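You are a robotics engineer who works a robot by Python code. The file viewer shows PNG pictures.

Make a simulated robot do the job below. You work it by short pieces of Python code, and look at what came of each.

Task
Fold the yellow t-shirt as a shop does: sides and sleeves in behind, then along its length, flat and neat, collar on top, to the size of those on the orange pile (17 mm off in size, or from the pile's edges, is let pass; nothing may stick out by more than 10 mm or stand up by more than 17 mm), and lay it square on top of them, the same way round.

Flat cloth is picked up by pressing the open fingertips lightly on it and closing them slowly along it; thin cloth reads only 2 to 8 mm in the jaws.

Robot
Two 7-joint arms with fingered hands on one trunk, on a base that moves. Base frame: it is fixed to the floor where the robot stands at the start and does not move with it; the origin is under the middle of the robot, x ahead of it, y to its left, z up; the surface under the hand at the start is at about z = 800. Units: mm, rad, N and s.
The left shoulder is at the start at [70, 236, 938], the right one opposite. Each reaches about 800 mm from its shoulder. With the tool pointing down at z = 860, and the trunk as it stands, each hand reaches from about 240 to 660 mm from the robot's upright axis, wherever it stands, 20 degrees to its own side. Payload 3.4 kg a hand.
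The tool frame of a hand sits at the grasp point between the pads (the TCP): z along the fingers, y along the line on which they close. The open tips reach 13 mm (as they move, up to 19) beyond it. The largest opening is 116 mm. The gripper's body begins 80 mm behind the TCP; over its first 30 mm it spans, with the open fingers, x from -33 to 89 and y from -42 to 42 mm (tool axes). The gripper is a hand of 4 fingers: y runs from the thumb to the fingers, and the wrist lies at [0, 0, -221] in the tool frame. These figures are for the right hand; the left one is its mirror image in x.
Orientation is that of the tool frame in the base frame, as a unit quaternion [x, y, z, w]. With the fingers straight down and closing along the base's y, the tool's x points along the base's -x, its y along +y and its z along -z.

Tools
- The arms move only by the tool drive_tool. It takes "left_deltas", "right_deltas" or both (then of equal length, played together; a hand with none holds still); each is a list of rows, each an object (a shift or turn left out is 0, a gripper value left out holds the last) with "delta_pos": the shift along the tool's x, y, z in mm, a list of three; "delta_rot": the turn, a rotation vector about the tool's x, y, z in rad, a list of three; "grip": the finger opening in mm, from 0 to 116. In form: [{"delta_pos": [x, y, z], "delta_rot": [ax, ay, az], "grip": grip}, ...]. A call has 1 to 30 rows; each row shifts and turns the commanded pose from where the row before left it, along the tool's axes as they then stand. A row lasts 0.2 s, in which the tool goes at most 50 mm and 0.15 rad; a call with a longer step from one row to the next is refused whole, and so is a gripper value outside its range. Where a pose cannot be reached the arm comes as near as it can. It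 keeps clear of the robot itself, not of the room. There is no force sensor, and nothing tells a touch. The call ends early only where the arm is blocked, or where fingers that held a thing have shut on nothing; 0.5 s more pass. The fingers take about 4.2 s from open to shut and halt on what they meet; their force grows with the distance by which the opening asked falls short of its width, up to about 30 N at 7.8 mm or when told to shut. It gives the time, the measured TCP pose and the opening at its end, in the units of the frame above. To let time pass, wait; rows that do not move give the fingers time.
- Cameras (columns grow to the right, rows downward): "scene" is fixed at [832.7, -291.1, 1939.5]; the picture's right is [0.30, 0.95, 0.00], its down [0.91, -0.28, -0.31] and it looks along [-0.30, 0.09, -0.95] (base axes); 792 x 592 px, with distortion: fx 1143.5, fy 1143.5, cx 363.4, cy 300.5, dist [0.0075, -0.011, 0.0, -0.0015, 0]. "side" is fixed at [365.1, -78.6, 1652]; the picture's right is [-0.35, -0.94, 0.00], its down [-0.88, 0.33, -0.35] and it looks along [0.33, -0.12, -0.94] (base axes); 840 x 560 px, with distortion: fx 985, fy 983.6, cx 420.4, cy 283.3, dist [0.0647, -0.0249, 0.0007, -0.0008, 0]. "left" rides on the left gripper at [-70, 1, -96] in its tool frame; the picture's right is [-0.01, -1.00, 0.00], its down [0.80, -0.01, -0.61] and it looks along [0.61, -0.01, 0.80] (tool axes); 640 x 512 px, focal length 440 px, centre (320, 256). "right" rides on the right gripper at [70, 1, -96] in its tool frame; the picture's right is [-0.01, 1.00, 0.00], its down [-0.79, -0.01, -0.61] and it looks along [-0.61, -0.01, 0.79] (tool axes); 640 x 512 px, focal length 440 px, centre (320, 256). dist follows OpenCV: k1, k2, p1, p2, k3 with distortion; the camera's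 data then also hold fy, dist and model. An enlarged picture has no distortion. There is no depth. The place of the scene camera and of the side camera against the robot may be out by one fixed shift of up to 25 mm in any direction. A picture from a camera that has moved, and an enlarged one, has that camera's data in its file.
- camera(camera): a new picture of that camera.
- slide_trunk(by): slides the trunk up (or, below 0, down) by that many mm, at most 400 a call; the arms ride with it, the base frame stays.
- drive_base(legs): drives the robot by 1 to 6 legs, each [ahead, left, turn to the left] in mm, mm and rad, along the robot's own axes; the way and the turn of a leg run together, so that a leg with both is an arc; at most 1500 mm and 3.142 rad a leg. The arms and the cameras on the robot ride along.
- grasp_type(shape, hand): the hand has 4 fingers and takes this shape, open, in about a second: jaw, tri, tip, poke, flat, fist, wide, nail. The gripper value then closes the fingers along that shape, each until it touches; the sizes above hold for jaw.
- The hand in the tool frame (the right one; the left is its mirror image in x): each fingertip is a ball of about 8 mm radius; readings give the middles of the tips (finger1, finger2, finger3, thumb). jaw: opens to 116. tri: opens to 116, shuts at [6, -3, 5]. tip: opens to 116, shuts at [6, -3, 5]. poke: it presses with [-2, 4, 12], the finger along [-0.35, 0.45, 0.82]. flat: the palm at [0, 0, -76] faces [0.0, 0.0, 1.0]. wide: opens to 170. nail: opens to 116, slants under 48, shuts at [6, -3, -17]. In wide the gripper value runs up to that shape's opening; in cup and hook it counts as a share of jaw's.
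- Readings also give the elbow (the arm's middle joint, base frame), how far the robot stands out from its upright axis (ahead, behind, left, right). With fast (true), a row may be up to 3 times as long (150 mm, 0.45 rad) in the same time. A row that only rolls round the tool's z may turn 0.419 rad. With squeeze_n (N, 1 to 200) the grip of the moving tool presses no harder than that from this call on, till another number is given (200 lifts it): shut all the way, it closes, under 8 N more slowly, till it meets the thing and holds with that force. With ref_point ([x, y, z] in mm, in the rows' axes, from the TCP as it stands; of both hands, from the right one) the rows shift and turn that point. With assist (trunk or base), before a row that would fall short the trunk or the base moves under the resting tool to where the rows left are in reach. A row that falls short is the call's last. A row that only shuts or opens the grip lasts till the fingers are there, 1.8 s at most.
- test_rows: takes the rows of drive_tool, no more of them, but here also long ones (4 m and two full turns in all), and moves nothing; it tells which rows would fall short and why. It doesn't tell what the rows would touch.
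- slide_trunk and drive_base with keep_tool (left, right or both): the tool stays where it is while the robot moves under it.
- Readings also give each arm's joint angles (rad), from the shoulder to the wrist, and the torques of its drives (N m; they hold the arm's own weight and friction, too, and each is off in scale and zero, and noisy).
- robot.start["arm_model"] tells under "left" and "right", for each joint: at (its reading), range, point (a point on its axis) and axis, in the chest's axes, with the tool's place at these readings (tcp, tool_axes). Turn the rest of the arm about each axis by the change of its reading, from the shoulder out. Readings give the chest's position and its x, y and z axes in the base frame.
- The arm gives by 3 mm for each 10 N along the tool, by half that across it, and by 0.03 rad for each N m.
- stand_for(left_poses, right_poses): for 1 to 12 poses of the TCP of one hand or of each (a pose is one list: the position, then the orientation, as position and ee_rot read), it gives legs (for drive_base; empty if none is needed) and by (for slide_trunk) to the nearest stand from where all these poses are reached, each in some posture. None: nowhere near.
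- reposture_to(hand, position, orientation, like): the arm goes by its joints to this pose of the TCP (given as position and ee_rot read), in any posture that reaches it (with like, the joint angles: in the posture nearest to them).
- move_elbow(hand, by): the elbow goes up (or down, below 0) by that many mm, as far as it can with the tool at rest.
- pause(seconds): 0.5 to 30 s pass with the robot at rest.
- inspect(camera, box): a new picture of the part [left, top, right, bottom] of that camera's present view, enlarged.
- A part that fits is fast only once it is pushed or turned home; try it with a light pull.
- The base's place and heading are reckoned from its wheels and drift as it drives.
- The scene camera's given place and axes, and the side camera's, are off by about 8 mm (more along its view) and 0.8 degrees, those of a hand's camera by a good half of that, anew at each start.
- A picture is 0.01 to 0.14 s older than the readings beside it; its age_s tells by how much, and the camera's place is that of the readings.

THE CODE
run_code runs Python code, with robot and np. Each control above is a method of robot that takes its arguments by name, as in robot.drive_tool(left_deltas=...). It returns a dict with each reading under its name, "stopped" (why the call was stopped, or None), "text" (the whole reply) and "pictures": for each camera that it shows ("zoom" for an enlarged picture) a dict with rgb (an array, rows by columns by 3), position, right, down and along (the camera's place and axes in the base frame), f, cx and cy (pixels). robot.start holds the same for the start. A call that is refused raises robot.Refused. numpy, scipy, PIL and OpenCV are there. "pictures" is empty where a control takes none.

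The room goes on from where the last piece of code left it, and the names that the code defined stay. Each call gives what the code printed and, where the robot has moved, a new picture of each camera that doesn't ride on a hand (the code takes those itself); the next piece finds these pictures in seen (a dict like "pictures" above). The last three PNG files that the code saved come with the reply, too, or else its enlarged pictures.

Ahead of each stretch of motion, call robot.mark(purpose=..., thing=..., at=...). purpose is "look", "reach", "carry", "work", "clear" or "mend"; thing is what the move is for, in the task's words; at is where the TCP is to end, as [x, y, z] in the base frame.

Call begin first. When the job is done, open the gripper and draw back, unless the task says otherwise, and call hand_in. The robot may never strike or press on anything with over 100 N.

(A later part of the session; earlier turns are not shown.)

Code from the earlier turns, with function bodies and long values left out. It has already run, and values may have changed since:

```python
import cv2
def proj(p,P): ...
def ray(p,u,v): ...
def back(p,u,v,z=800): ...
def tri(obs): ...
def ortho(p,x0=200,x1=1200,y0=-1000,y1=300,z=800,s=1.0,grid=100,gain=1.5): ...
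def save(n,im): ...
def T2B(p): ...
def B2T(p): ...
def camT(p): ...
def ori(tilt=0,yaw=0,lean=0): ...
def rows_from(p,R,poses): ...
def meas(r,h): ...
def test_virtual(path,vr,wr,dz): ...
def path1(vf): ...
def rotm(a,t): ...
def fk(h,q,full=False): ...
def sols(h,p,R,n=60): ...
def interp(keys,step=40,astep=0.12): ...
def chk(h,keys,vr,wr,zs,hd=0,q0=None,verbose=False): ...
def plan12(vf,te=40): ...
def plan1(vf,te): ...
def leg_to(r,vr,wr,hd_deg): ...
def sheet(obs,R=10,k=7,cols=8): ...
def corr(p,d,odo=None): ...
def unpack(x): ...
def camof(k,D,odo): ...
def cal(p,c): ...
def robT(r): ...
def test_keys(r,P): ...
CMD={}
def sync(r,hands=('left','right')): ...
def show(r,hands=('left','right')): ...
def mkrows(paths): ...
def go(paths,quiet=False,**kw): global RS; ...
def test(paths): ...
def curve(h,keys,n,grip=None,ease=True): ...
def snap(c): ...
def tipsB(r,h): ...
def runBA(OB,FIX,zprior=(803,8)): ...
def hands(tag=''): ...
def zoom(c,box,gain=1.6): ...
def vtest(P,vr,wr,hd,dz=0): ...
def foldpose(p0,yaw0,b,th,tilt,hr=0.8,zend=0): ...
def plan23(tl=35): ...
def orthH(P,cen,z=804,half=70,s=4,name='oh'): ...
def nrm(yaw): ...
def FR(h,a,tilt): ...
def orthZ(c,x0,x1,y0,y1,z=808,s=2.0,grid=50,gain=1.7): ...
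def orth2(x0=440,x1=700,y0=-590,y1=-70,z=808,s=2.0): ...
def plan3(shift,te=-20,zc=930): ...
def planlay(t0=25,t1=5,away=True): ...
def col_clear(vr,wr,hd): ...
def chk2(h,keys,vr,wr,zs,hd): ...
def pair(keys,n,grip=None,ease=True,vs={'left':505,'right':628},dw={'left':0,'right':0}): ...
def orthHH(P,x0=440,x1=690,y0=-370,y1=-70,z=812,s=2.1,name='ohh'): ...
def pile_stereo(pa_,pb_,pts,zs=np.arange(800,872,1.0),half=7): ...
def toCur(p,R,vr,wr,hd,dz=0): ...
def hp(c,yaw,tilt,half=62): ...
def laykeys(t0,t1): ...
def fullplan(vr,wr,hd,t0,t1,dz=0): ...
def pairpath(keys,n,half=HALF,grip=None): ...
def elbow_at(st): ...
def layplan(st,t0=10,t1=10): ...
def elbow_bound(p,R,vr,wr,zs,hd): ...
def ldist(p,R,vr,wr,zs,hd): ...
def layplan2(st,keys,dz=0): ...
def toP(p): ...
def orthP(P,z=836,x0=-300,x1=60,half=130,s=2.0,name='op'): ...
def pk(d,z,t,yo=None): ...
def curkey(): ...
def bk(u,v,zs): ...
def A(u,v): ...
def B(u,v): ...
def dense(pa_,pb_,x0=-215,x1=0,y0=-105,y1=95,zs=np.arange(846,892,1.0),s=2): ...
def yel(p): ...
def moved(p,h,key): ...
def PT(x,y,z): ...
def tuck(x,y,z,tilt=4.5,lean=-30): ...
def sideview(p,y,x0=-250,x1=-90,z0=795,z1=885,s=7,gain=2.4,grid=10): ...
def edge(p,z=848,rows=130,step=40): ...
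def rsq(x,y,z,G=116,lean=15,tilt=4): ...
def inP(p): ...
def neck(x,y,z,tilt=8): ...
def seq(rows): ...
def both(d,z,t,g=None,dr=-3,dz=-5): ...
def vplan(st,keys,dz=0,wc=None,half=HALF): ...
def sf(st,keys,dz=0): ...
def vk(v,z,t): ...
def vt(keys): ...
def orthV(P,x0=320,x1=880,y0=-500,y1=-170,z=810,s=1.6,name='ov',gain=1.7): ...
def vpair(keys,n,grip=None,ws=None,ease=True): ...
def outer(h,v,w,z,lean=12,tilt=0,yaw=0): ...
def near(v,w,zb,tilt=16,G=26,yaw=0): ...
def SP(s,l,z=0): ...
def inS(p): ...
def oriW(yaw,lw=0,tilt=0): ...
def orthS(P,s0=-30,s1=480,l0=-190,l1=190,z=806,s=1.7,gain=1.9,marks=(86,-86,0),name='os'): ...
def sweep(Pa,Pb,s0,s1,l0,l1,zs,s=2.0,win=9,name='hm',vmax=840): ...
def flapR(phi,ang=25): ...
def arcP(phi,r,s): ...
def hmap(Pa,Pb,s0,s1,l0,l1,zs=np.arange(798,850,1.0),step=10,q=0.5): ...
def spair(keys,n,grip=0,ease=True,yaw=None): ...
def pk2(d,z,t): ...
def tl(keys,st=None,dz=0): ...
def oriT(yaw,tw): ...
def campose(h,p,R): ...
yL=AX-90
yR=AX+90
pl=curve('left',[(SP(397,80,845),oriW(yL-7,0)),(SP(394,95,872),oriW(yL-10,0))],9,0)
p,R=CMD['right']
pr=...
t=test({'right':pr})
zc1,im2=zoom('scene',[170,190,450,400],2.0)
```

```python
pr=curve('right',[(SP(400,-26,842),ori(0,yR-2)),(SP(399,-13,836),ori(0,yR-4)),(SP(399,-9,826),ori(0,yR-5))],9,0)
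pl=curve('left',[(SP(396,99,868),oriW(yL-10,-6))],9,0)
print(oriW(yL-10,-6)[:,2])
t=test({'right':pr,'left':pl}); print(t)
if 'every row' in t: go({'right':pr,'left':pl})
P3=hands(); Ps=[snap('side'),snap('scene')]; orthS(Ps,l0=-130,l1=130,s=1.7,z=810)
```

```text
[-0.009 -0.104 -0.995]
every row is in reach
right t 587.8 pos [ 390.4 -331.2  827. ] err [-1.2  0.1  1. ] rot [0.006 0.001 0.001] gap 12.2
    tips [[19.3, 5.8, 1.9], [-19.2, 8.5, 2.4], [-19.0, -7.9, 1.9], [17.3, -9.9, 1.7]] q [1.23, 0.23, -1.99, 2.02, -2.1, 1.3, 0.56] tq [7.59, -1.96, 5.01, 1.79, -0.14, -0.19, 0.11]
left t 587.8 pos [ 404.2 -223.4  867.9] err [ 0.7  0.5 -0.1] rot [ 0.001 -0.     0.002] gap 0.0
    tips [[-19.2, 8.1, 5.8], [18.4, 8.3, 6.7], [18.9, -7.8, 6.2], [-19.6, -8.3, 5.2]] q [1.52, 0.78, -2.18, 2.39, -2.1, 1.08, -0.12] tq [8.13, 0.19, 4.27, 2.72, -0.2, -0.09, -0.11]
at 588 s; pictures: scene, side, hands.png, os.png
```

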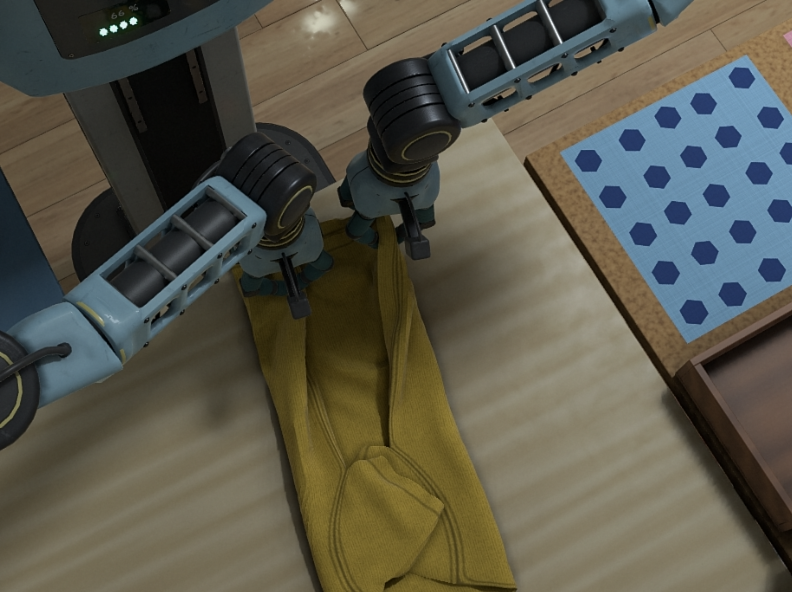

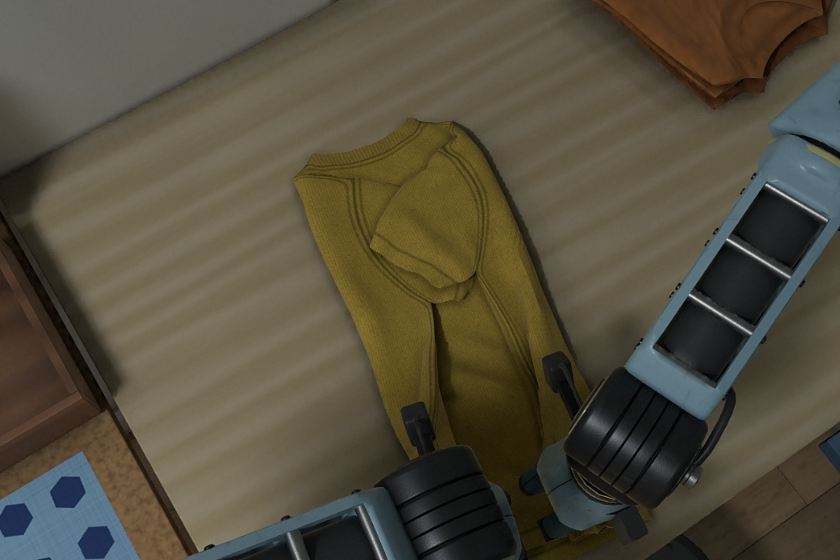

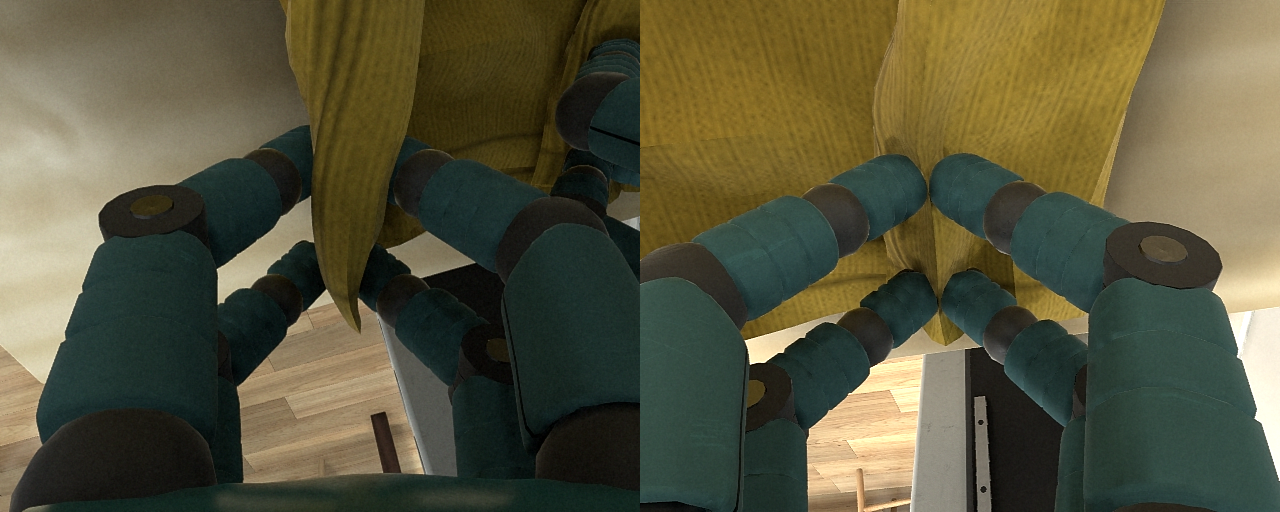

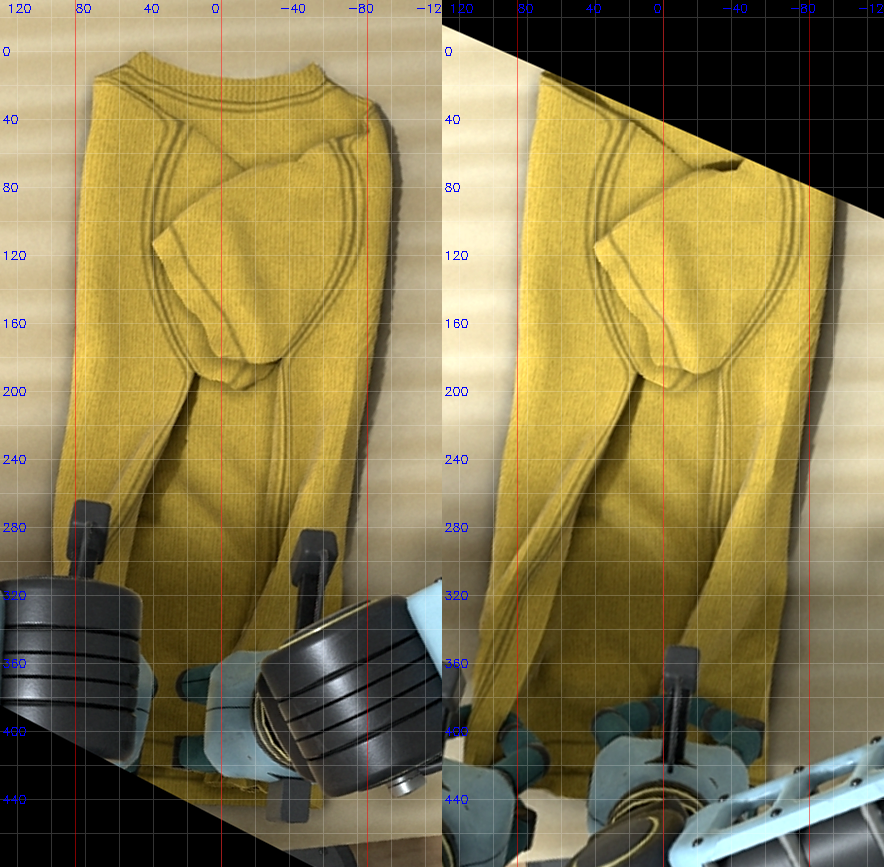

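```python
pr=curve('right',[(SP(399,-10,845),ori(0,yR-5)),(SP(398,-12,862),ori(0,yR-6))],7,0)
t=test({'right':pr}); print(t)
if 'every row' in t: go({'right':pr})
P3=hands(); Ps=[snap('side'),snap('scene')]; orthS(Ps,l0=-130,l1=130,s=1.7,z=810)
```

```text
every row is in reach
right t 589.6 pos [ 391.2 -334.8  862.7] err [-1.2 -0.5  0.7] rot [0.001 0.006 0.   ] gap 12.2
    tips [[19.3, 5.8, 1.9], [-19.2, 8.5, 2.4], [-19.0, -7.9, 1.9], [17.3, -9.9, 1.7]] q [1.29, 0.26, -1.92, 2.11, -2.03, 1.36, 0.58] tq [8.56, -1.67, 5.72, 1.58, -0.01, -0.08, 0.01]
at 590 s; pictures: scene, side, hands.png, os.png
```

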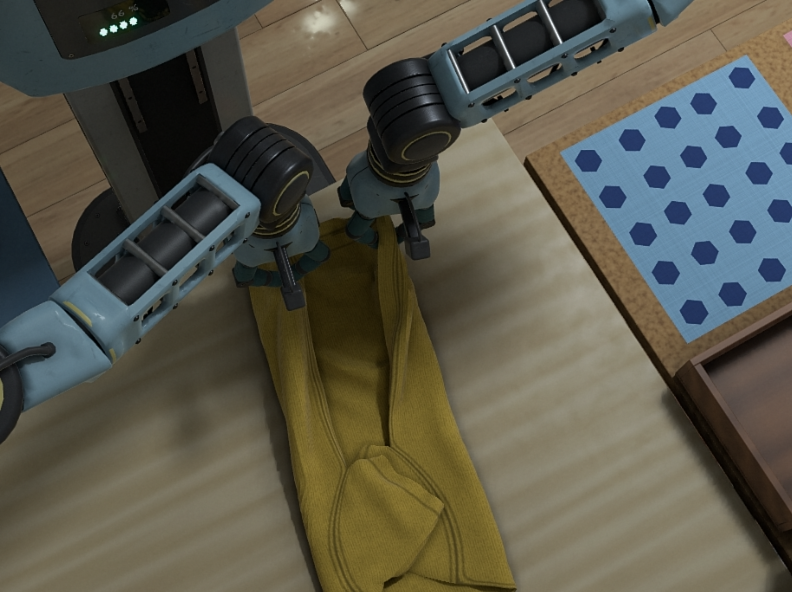

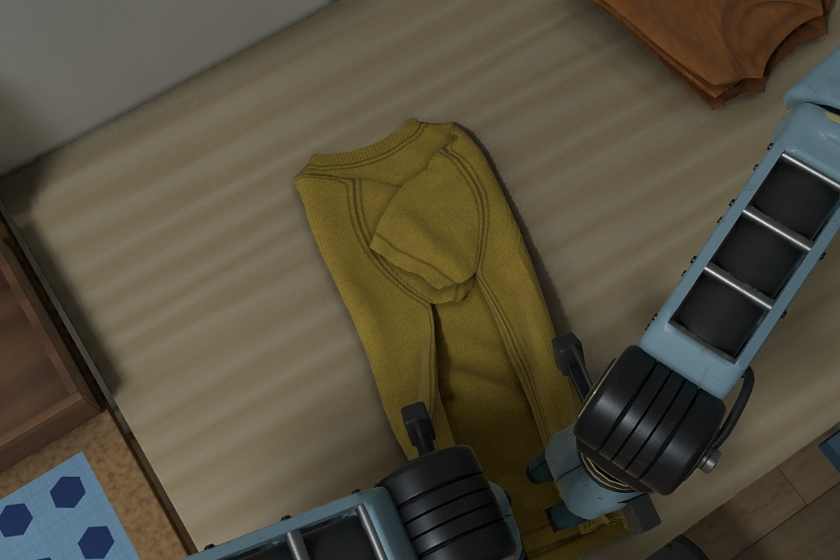

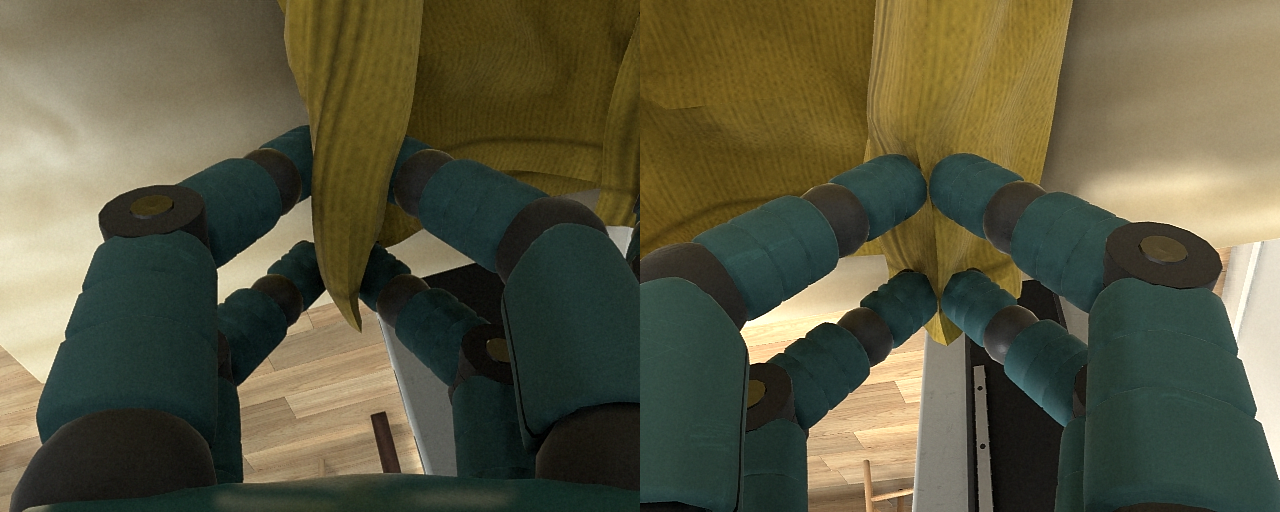

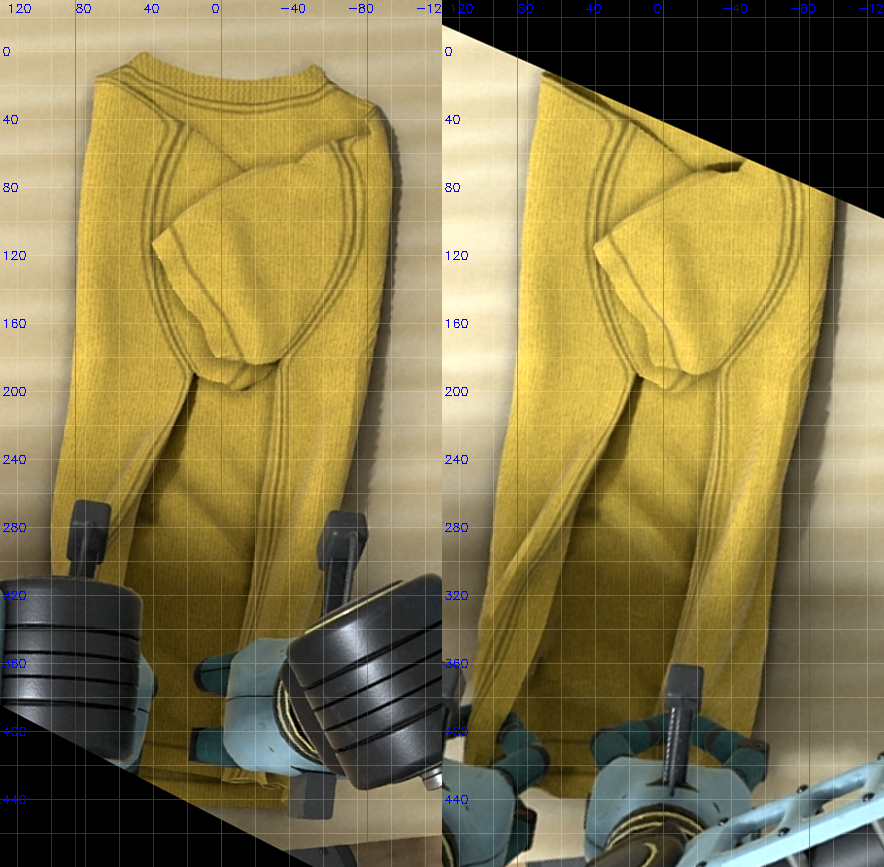

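```python
y2=yR-6
pr=curve('right',[(SP(398.5,-4,851),oriW(y2,11)),(SP(399,-2,836),oriW(y2,20)),(SP(399,-8,825),oriW(y2,16)),(SP(399,-10,823),oriW(y2,6))],10,0)
pl=curve('left',[(SP(396,104,866),oriW(yL-10,-12))],10,0)
rel=[(SP(399,l,z),oriW(y2,lw),g) for l,z,lw,g in ((-9,823,3,24),(-7,823,1,24),(-4,823,0,24),(-1,823,0,24),(1,823,0,24),(2,823.2,0,24))]
t=test({'right':pr+rel,'left':pl+pl[-1:]*len(rel)}); print(t)
if 'every row' in t: go({'right':pr,'left':pl})
P3=hands(); Ps=[snap('side'),snap('scene')]; orthS(Ps,s0=120,l0=-130,l1=130,s=2.0,z=810)
```

```text
every row is in reach
right t 592.3 pos [ 390.4 -333.   824.4] err [-1.1 -0.7  1.4] rot [-0.002 -0.     0.002] gap 12.2
    tips [[19.3, 5.8, 1.9], [-19.2, 8.5, 2.4], [-19.0, -7.9, 1.9], [17.3, -9.9, 1.7]] q [1.22, 0.32, -2.0, 2.08, -2.2, 1.21, 0.57] tq [7.89, -1.57, 4.98, 1.86, -0.06, -0.09, 0.08]
left t 592.3 pos [ 403.9 -218.6  865.9] err [ 0.1  0.3 -0.1] rot [ 0.002 -0.     0.002] gap 0.0
    tips [[-19.2, 8.1, 5.8], [18.4, 8.3, 6.7], [18.9, -7.8, 6.2], [-19.6, -8.3, 5.2]] q [1.52, 0.91, -2.21, 2.4, -2.12, 0.96, -0.22] tq [8.15, 0.01, 4.17, 2.3, -0.01, -0.14, 0.05]
at 592 s; pictures: scene, side, hands.png, os.png
```

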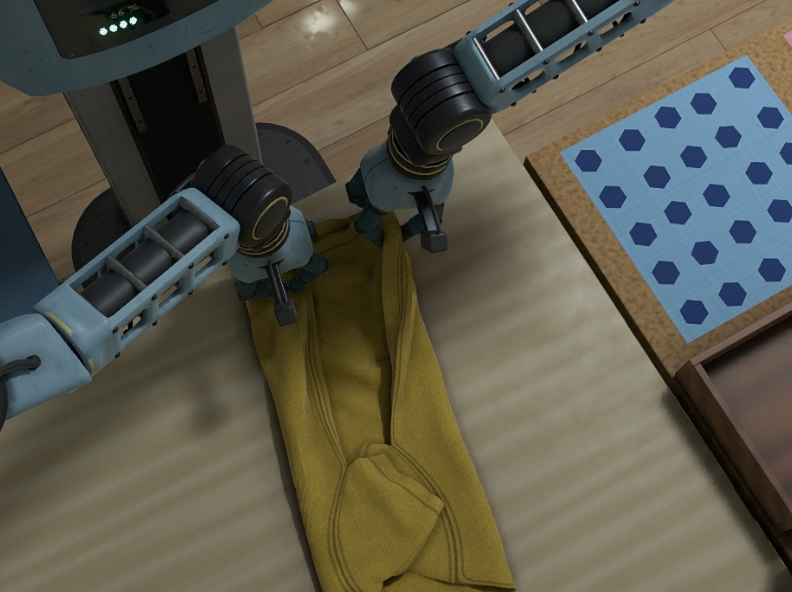

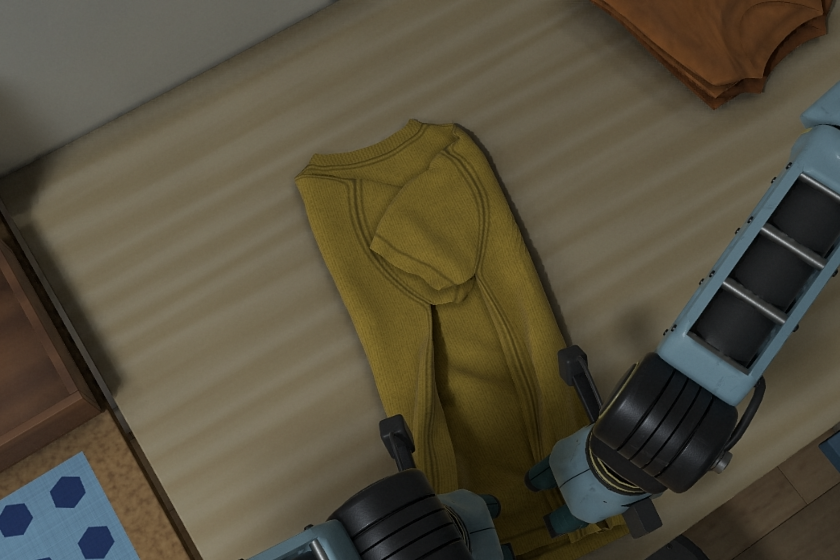

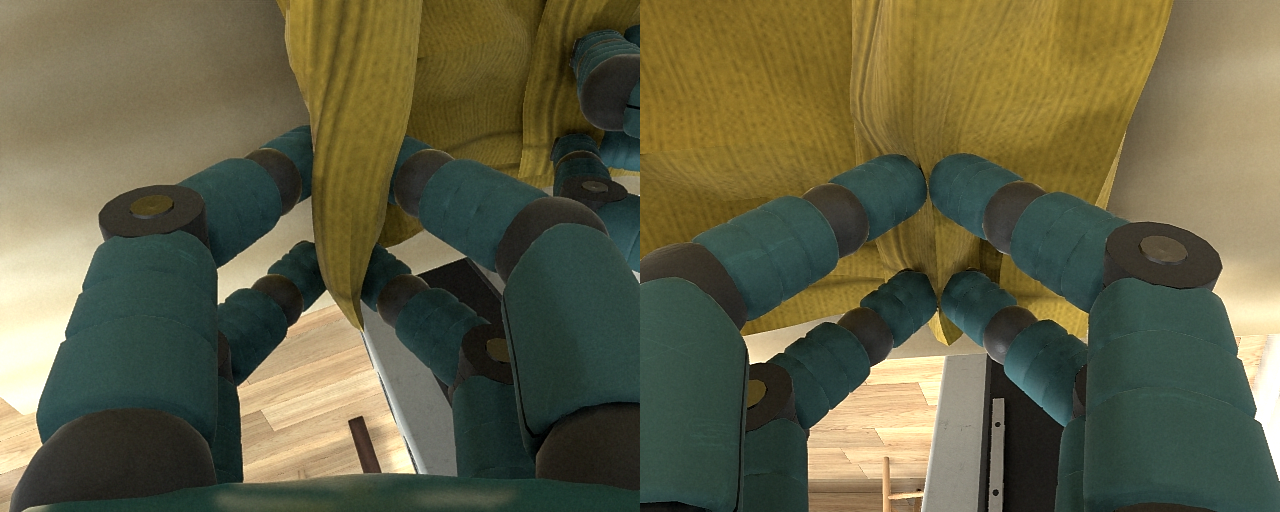

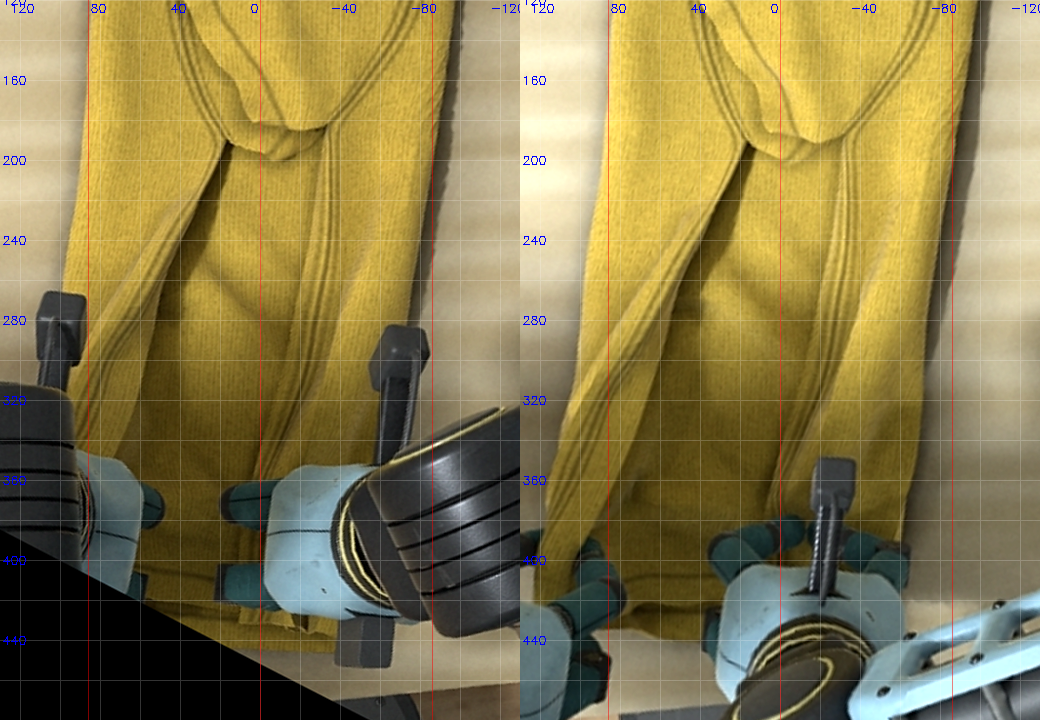

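```python
rel=[(SP(399,l,z),oriW(y2,lw),g) for l,z,lw,g in ((-9,822,4,24),(-7,821.5,2,24),(-4.5,821,1,24),(-2,821,0,24),(0,821,0,24),(1,821,0,24))]
go({'right':rel})
P3=hands(); Ps=[snap('side'),snap('scene')]; orthS(Ps,s0=120,l0=-130,l1=130,s=2.0,z=810)
```

```text
right t 593.9 pos [ 390.9 -321.5  821.4] err [-1.5 -0.1  0.4] rot [-0.002  0.     0.002] gap 24.2
    tips [[18.3, 20.2, 4.7], [-18.9, 20.9, 4.8], [-18.8, -19.5, 4.8], [17.5, -20.5, 5.0]] q [1.21, 0.2, -1.98, 1.97, -2.1, 1.31, 0.56] tq [7.69, -2.14, 5.31, 1.79, -0.07, -0.14, 0.04]
at 594 s; pictures: scene, side, hands.png, os.png
```

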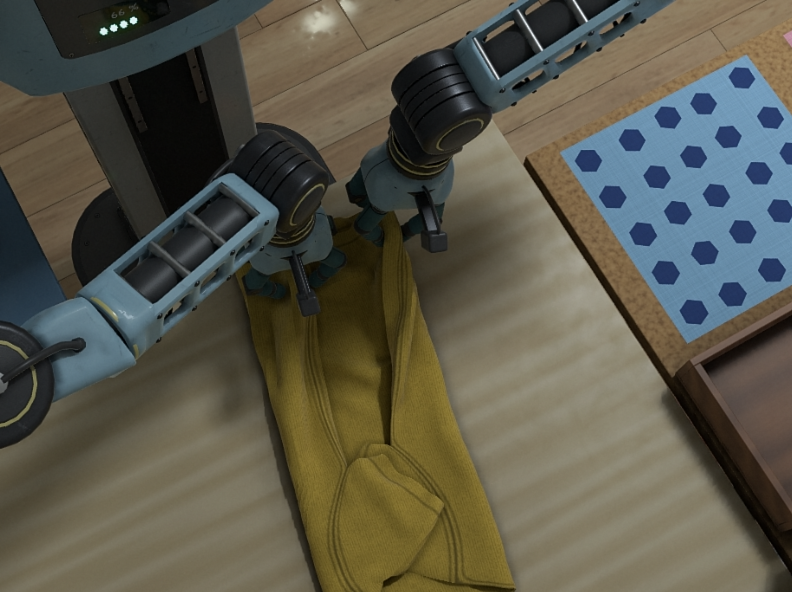

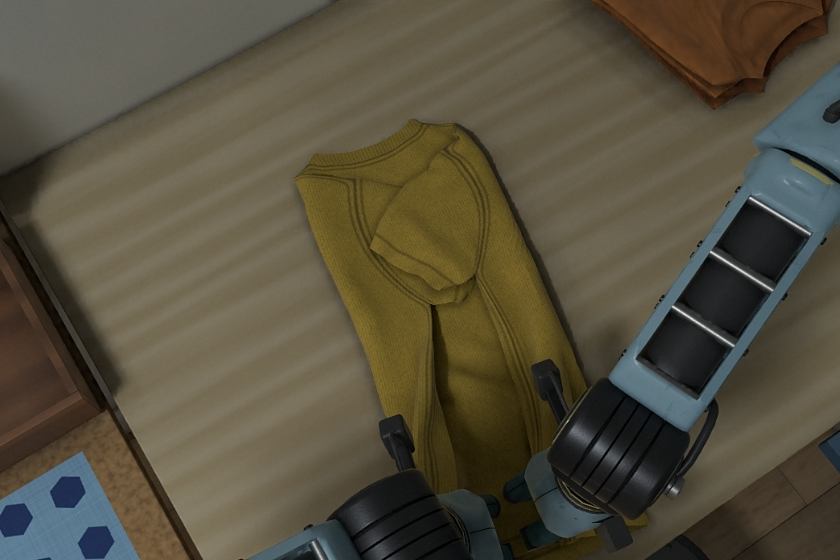

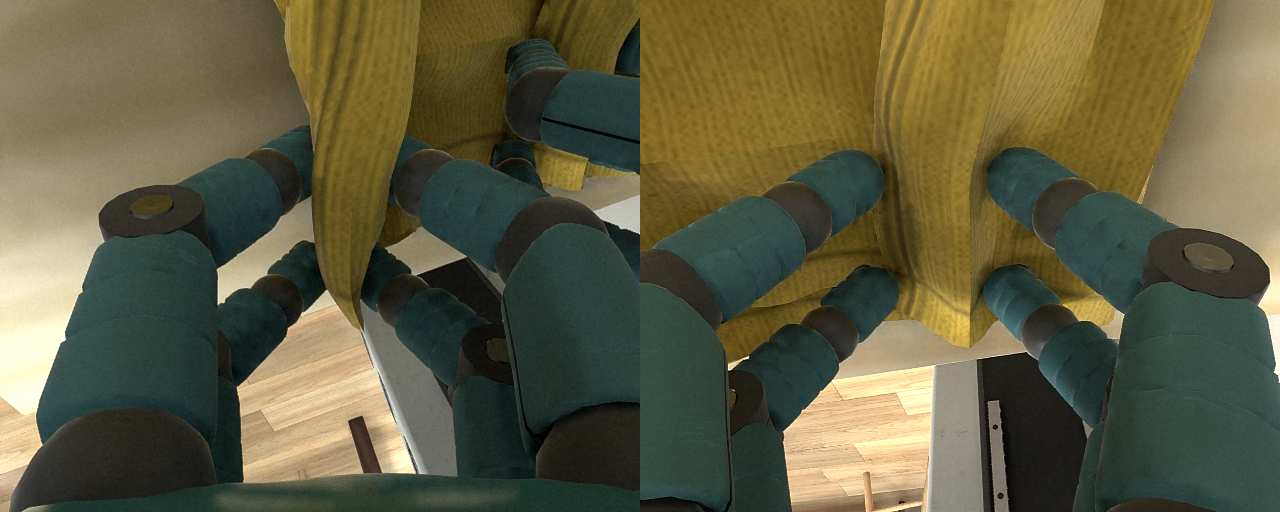

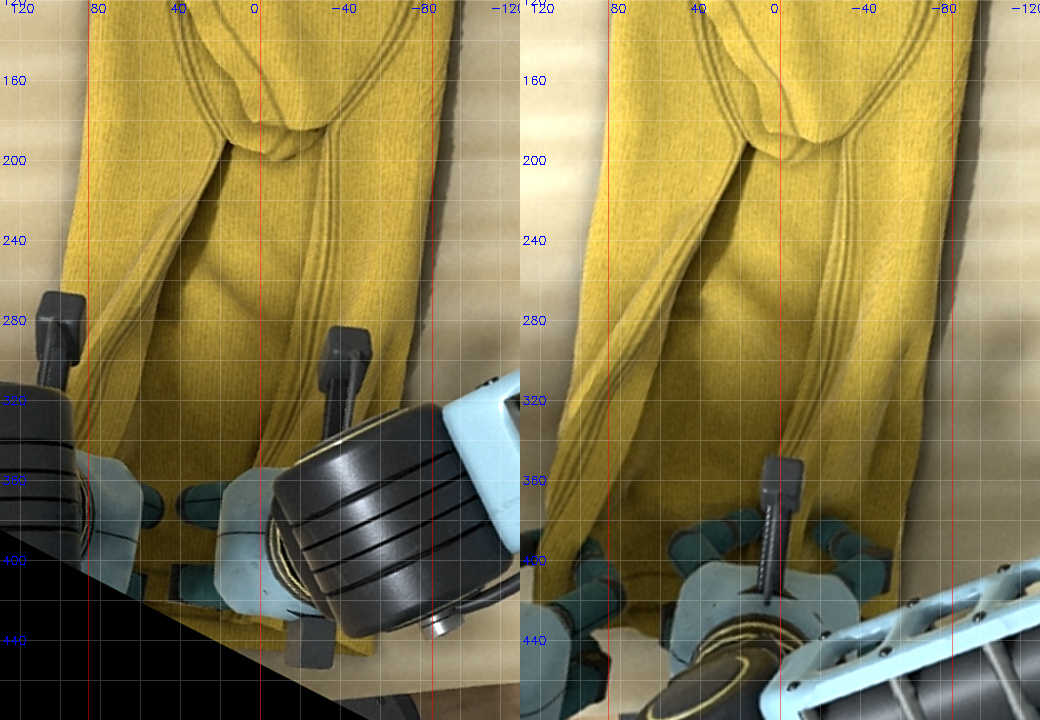

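```python
Ry=oriW(y2,0)
pr=[(SP(399,l,z),Ry,24) for l,z in ((0,826),(-5,831),(-12,831),(-15,826),(-15,821),(-15,819.3))]
pr+=[(SP(399,l,z),Ry,g) for l,z,g in ((-13.5,819.3,42),(-11,819.3,42),(-8.5,819.3,42),(-6.5,819.3,42),(-6,819.5,42))]
t=test({'right':pr}); print(t)
if 'every row' in t: go({'right':pr})
P3=hands(); Ps=[snap('side'),snap('scene')]; orthS(Ps,s0=120,l0=-130,l1=130,s=2.0,z=810)
```

```text
every row is in reach
right t 596.3 pos [ 390.5 -328.7  820.4] err [-1.3 -0.5  0.9] rot [-0.002  0.     0.   ] gap 40.8
    tips [[18.6, 29.3, 5.1], [-19.5, 28.7, 5.0], [-19.3, -29.3, 4.4], [18.2, -29.0, 5.1]] q [1.21, 0.22, -1.98, 1.99, -2.12, 1.3, 0.56] tq [8.31, -1.94, 5.48, 1.76, -0.06, -0.02, 0.06]
at 596 s; pictures: scene, side, hands.png, os.png
```

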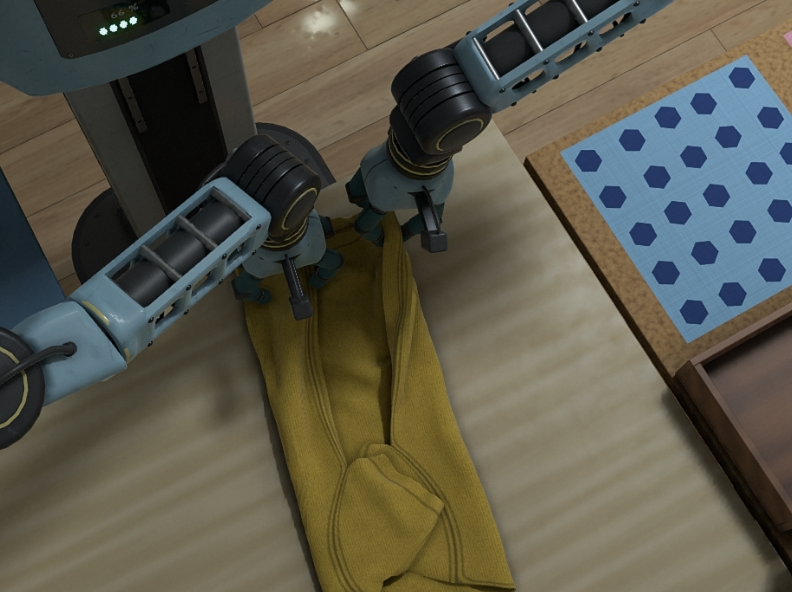

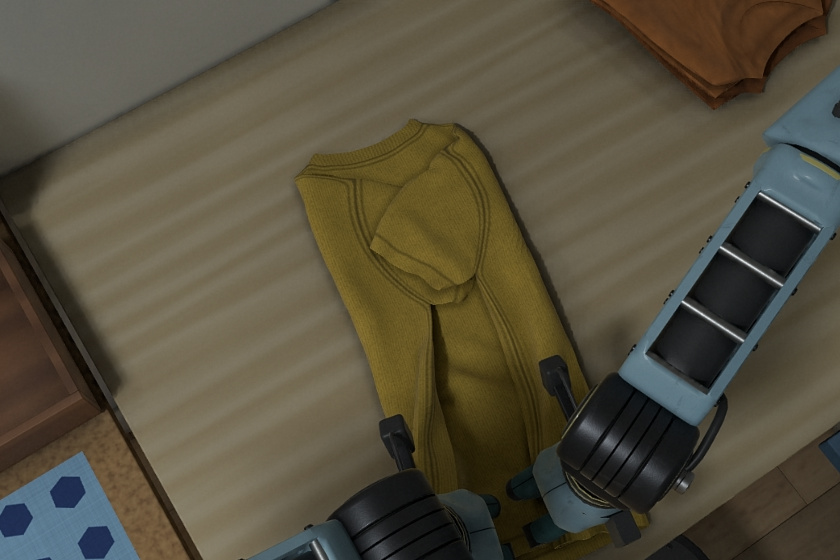

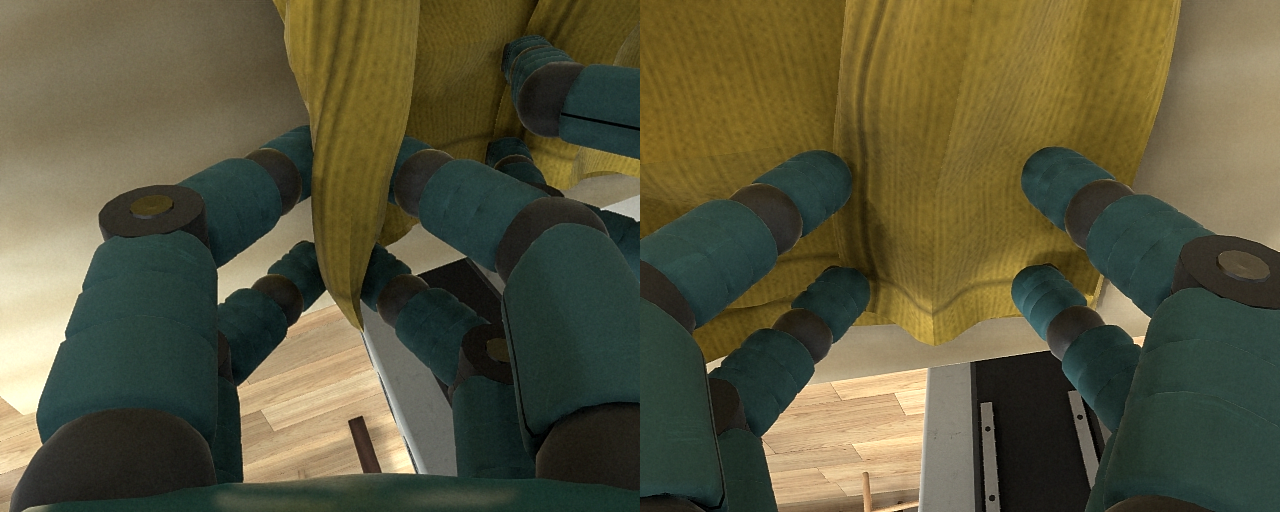

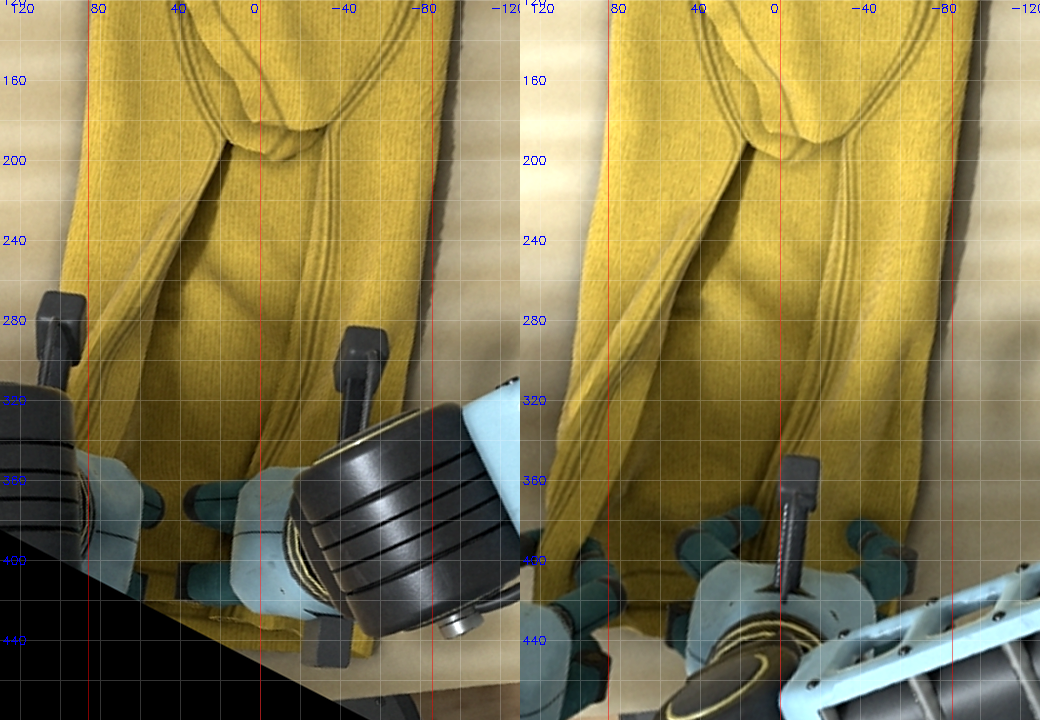

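```python
robot.mark(purpose='mend',thing='yellow t-shirt, fold the left flap in tight at the hem',at=T2B(SP(404,28,831)).tolist())
pr=curve('right',[(SP(399,-10,840),Ry),(SP(385,-80,875),oriW(y2,8)),(SP(345,-165,885),oriW(yR,14))],14,26)
pl=[CMD['left']+(0,)]*4+curve('left',[(SP(399,82,878),oriW(yL-6,0)),(SP(402,55,866),oriW(yL-2,10)),(SP(404,34,846),oriW(yL,18)),(SP(404,27,832),oriW(yL,22))],14,0)
pr+=pr[-1:]*4
t=test({'right':pr,'left':pl}); print(t)
if 'every row' in t:
    go({'right':pr,'left':pl})
    P3=hands(); Ps=[snap('side'),snap('scene')]; orthS(Ps,l0=-130,l1=130,s=1.7,z=810)
```

```text
every row is in reach
right t 601.1 pos [ 430.5 -491.8  885.3] err [-2.1 -0.6  0.3] rot [ 0.001  0.002 -0.005] gap 26.6
    tips [[19.1, 20.8, 4.8], [-19.1, 21.0, 4.6], [-18.5, -21.4, 3.6], [18.0, -21.5, 5.3]] q [1.47, 1.17, -2.09, 2.45, -2.07, 0.98, -0.09] tq [5.72, -0.2, 4.36, 2.06, -0.06, -0.35, 0.08]
left t 601.1 pos [ 390.4 -295.   831.4] err [ 0.8 -0.1 -0.6] rot [0.002 0.002 0.   ] gap 0.0
    tips [[-19.2, 8.1, 5.8], [18.4, 8.3, 6.7], [19.2, -6.6, 5.3], [-17.8, -8.3, 5.1]] q [1.34, 0.03, -2.1, 1.91, -1.87, 1.53, 0.32] tq [10.2, -0.94, 4.9, 2.29, 0.0, 0.3, -0.03]
at 601 s; pictures: scene, side, hands.png, os.png
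```

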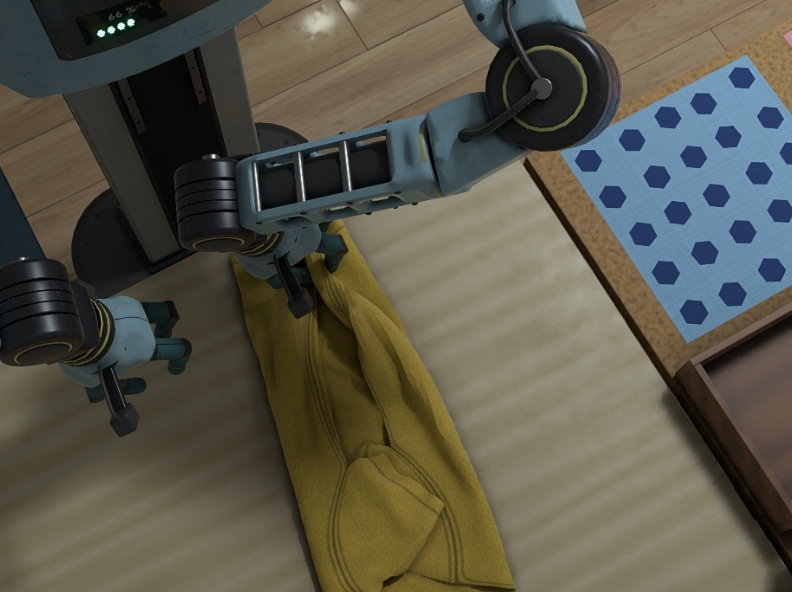

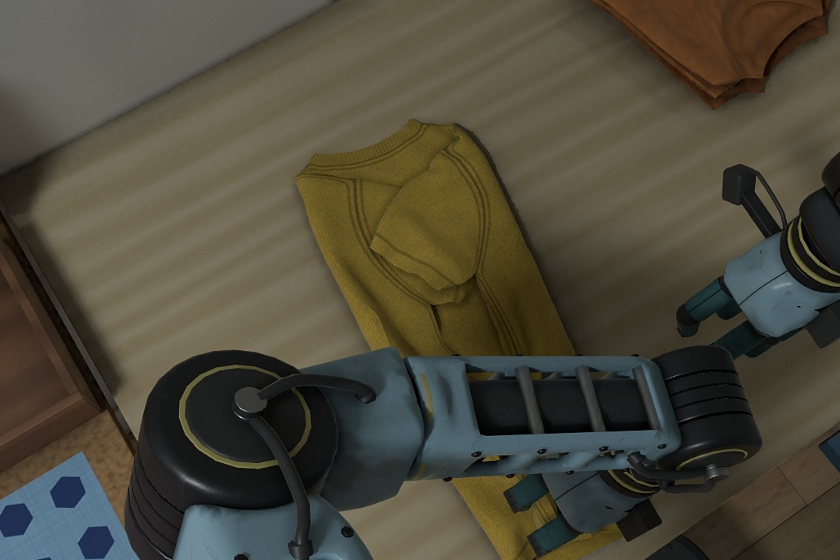

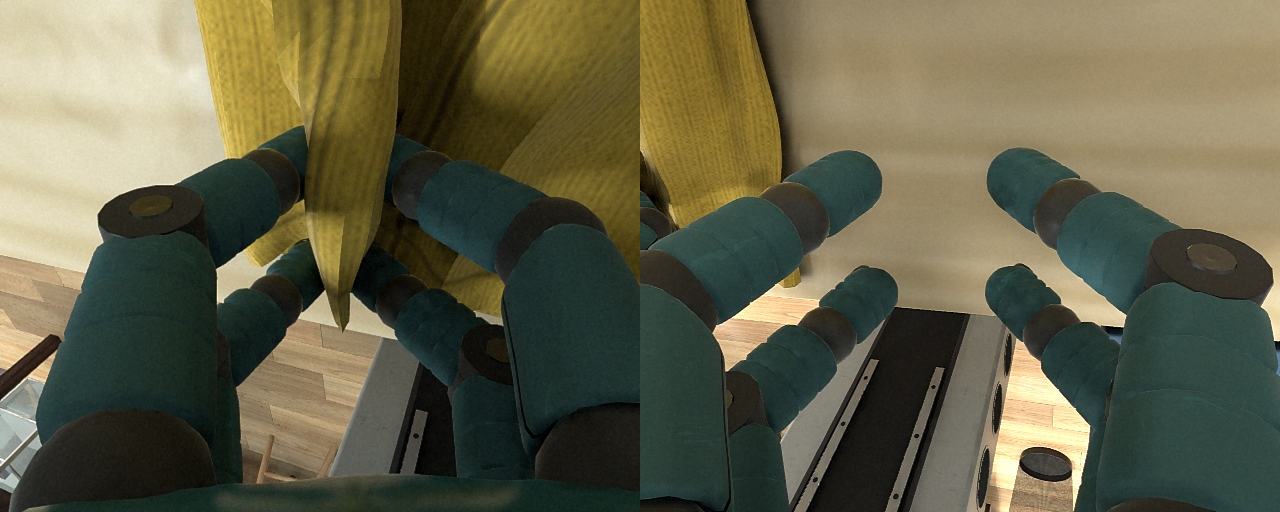

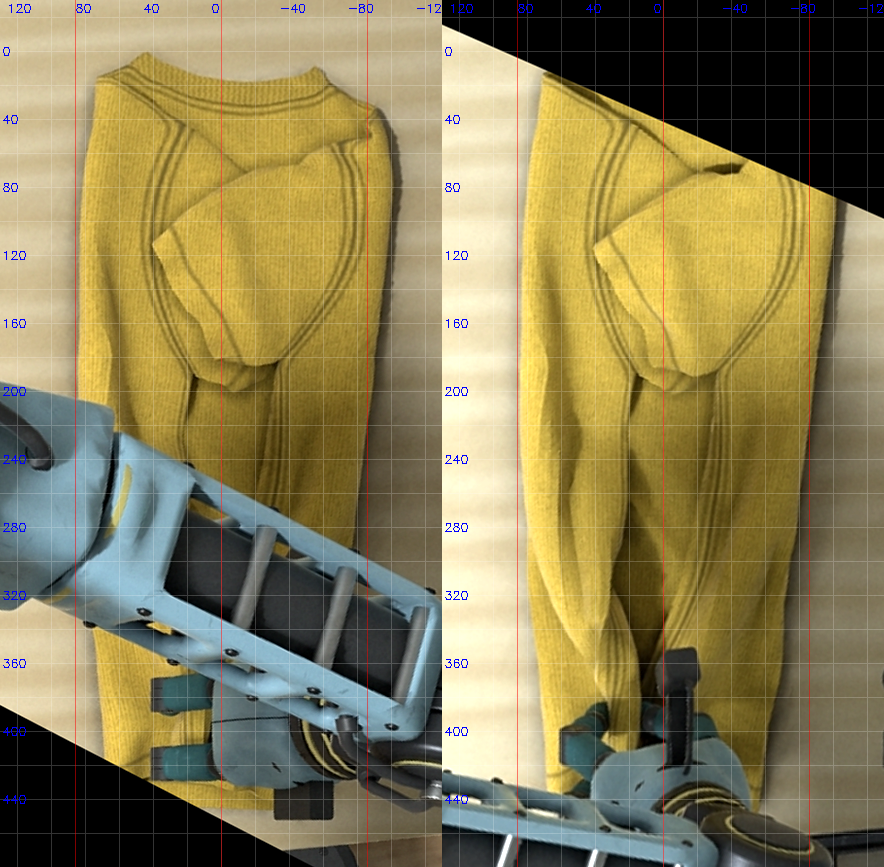

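```python
zc1,im2=zoom('scene',[215,205,465,460],1.9); save('zc',im2)
zs1,im=zoom('side',[450,440,650,560],2.6); save('zb',im)
save('l',cv2.resize(np.clip(P3['left']['rgb']*1.7,0,255).astype(np.uint8),None,fx=1.5,fy=1.5))
```

```text
at 601 s; pictures: zc.png, zb.png, l.png
```

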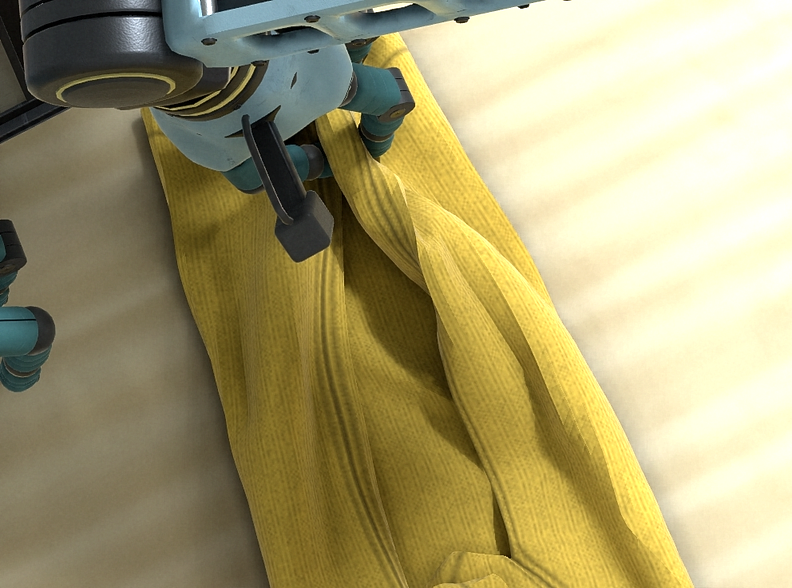

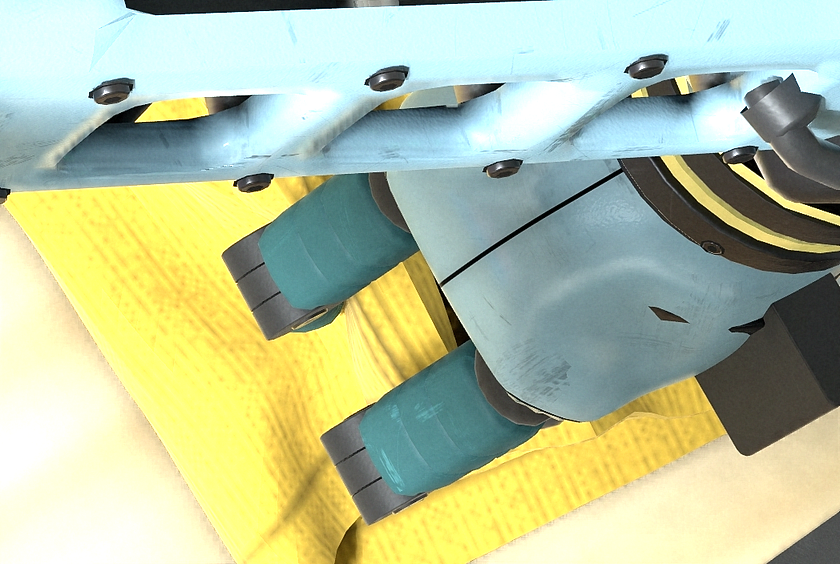

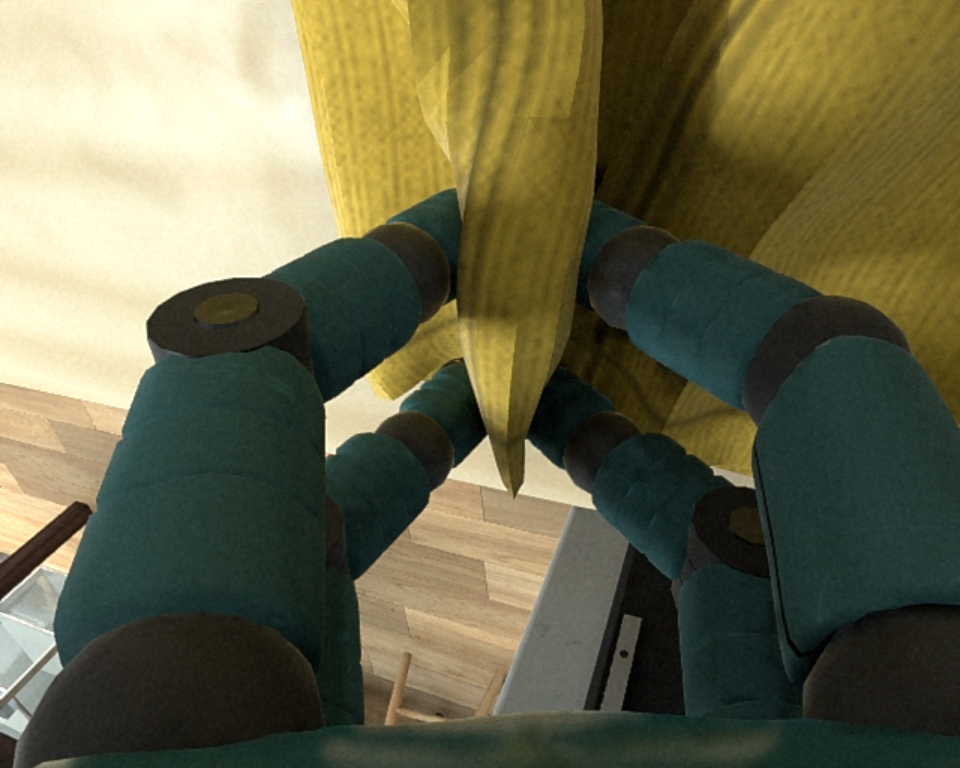

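```python
pl=curve('left',[(SP(408,27,846),oriW(yL,24)),(SP(413,22,850),oriW(yL,28)),(SP(416,22,840),oriW(yL,32)),(SP(416,27,830),oriW(yL,34))],12,0)
t=test({'left':pl}); print(t)
if 'every row' in t:
    go({'left':pl})
    P3=hands(); Ps=[snap('side'),snap('scene')]; orthS(Ps,l0=-130,l1=130,s=1.7,z=810)
    zc1,im2=zoom('scene',[215,205,465,460],1.9); save('zc',im2)
```

```text
every row is in reach
left t 603.9 pos [ 377.7 -294.6  829.5] err [ 0.1 -0.6 -0.5] rot [0.001 0.001 0.002] gap 0.0
    tips [[-19.2, 8.1, 5.8], [18.9, 9.2, 6.0], [19.2, -6.6, 5.3], [-18.0, -7.7, 5.2]] q [1.28, -0.14, -2.13, 1.74, -1.76, 1.69, 0.34] tq [9.38, -1.09, 4.62, 2.01, 0.09, 0.43, -0.01]
at 604 s; pictures: scene, side, hands.png, os.png, zc.png
```

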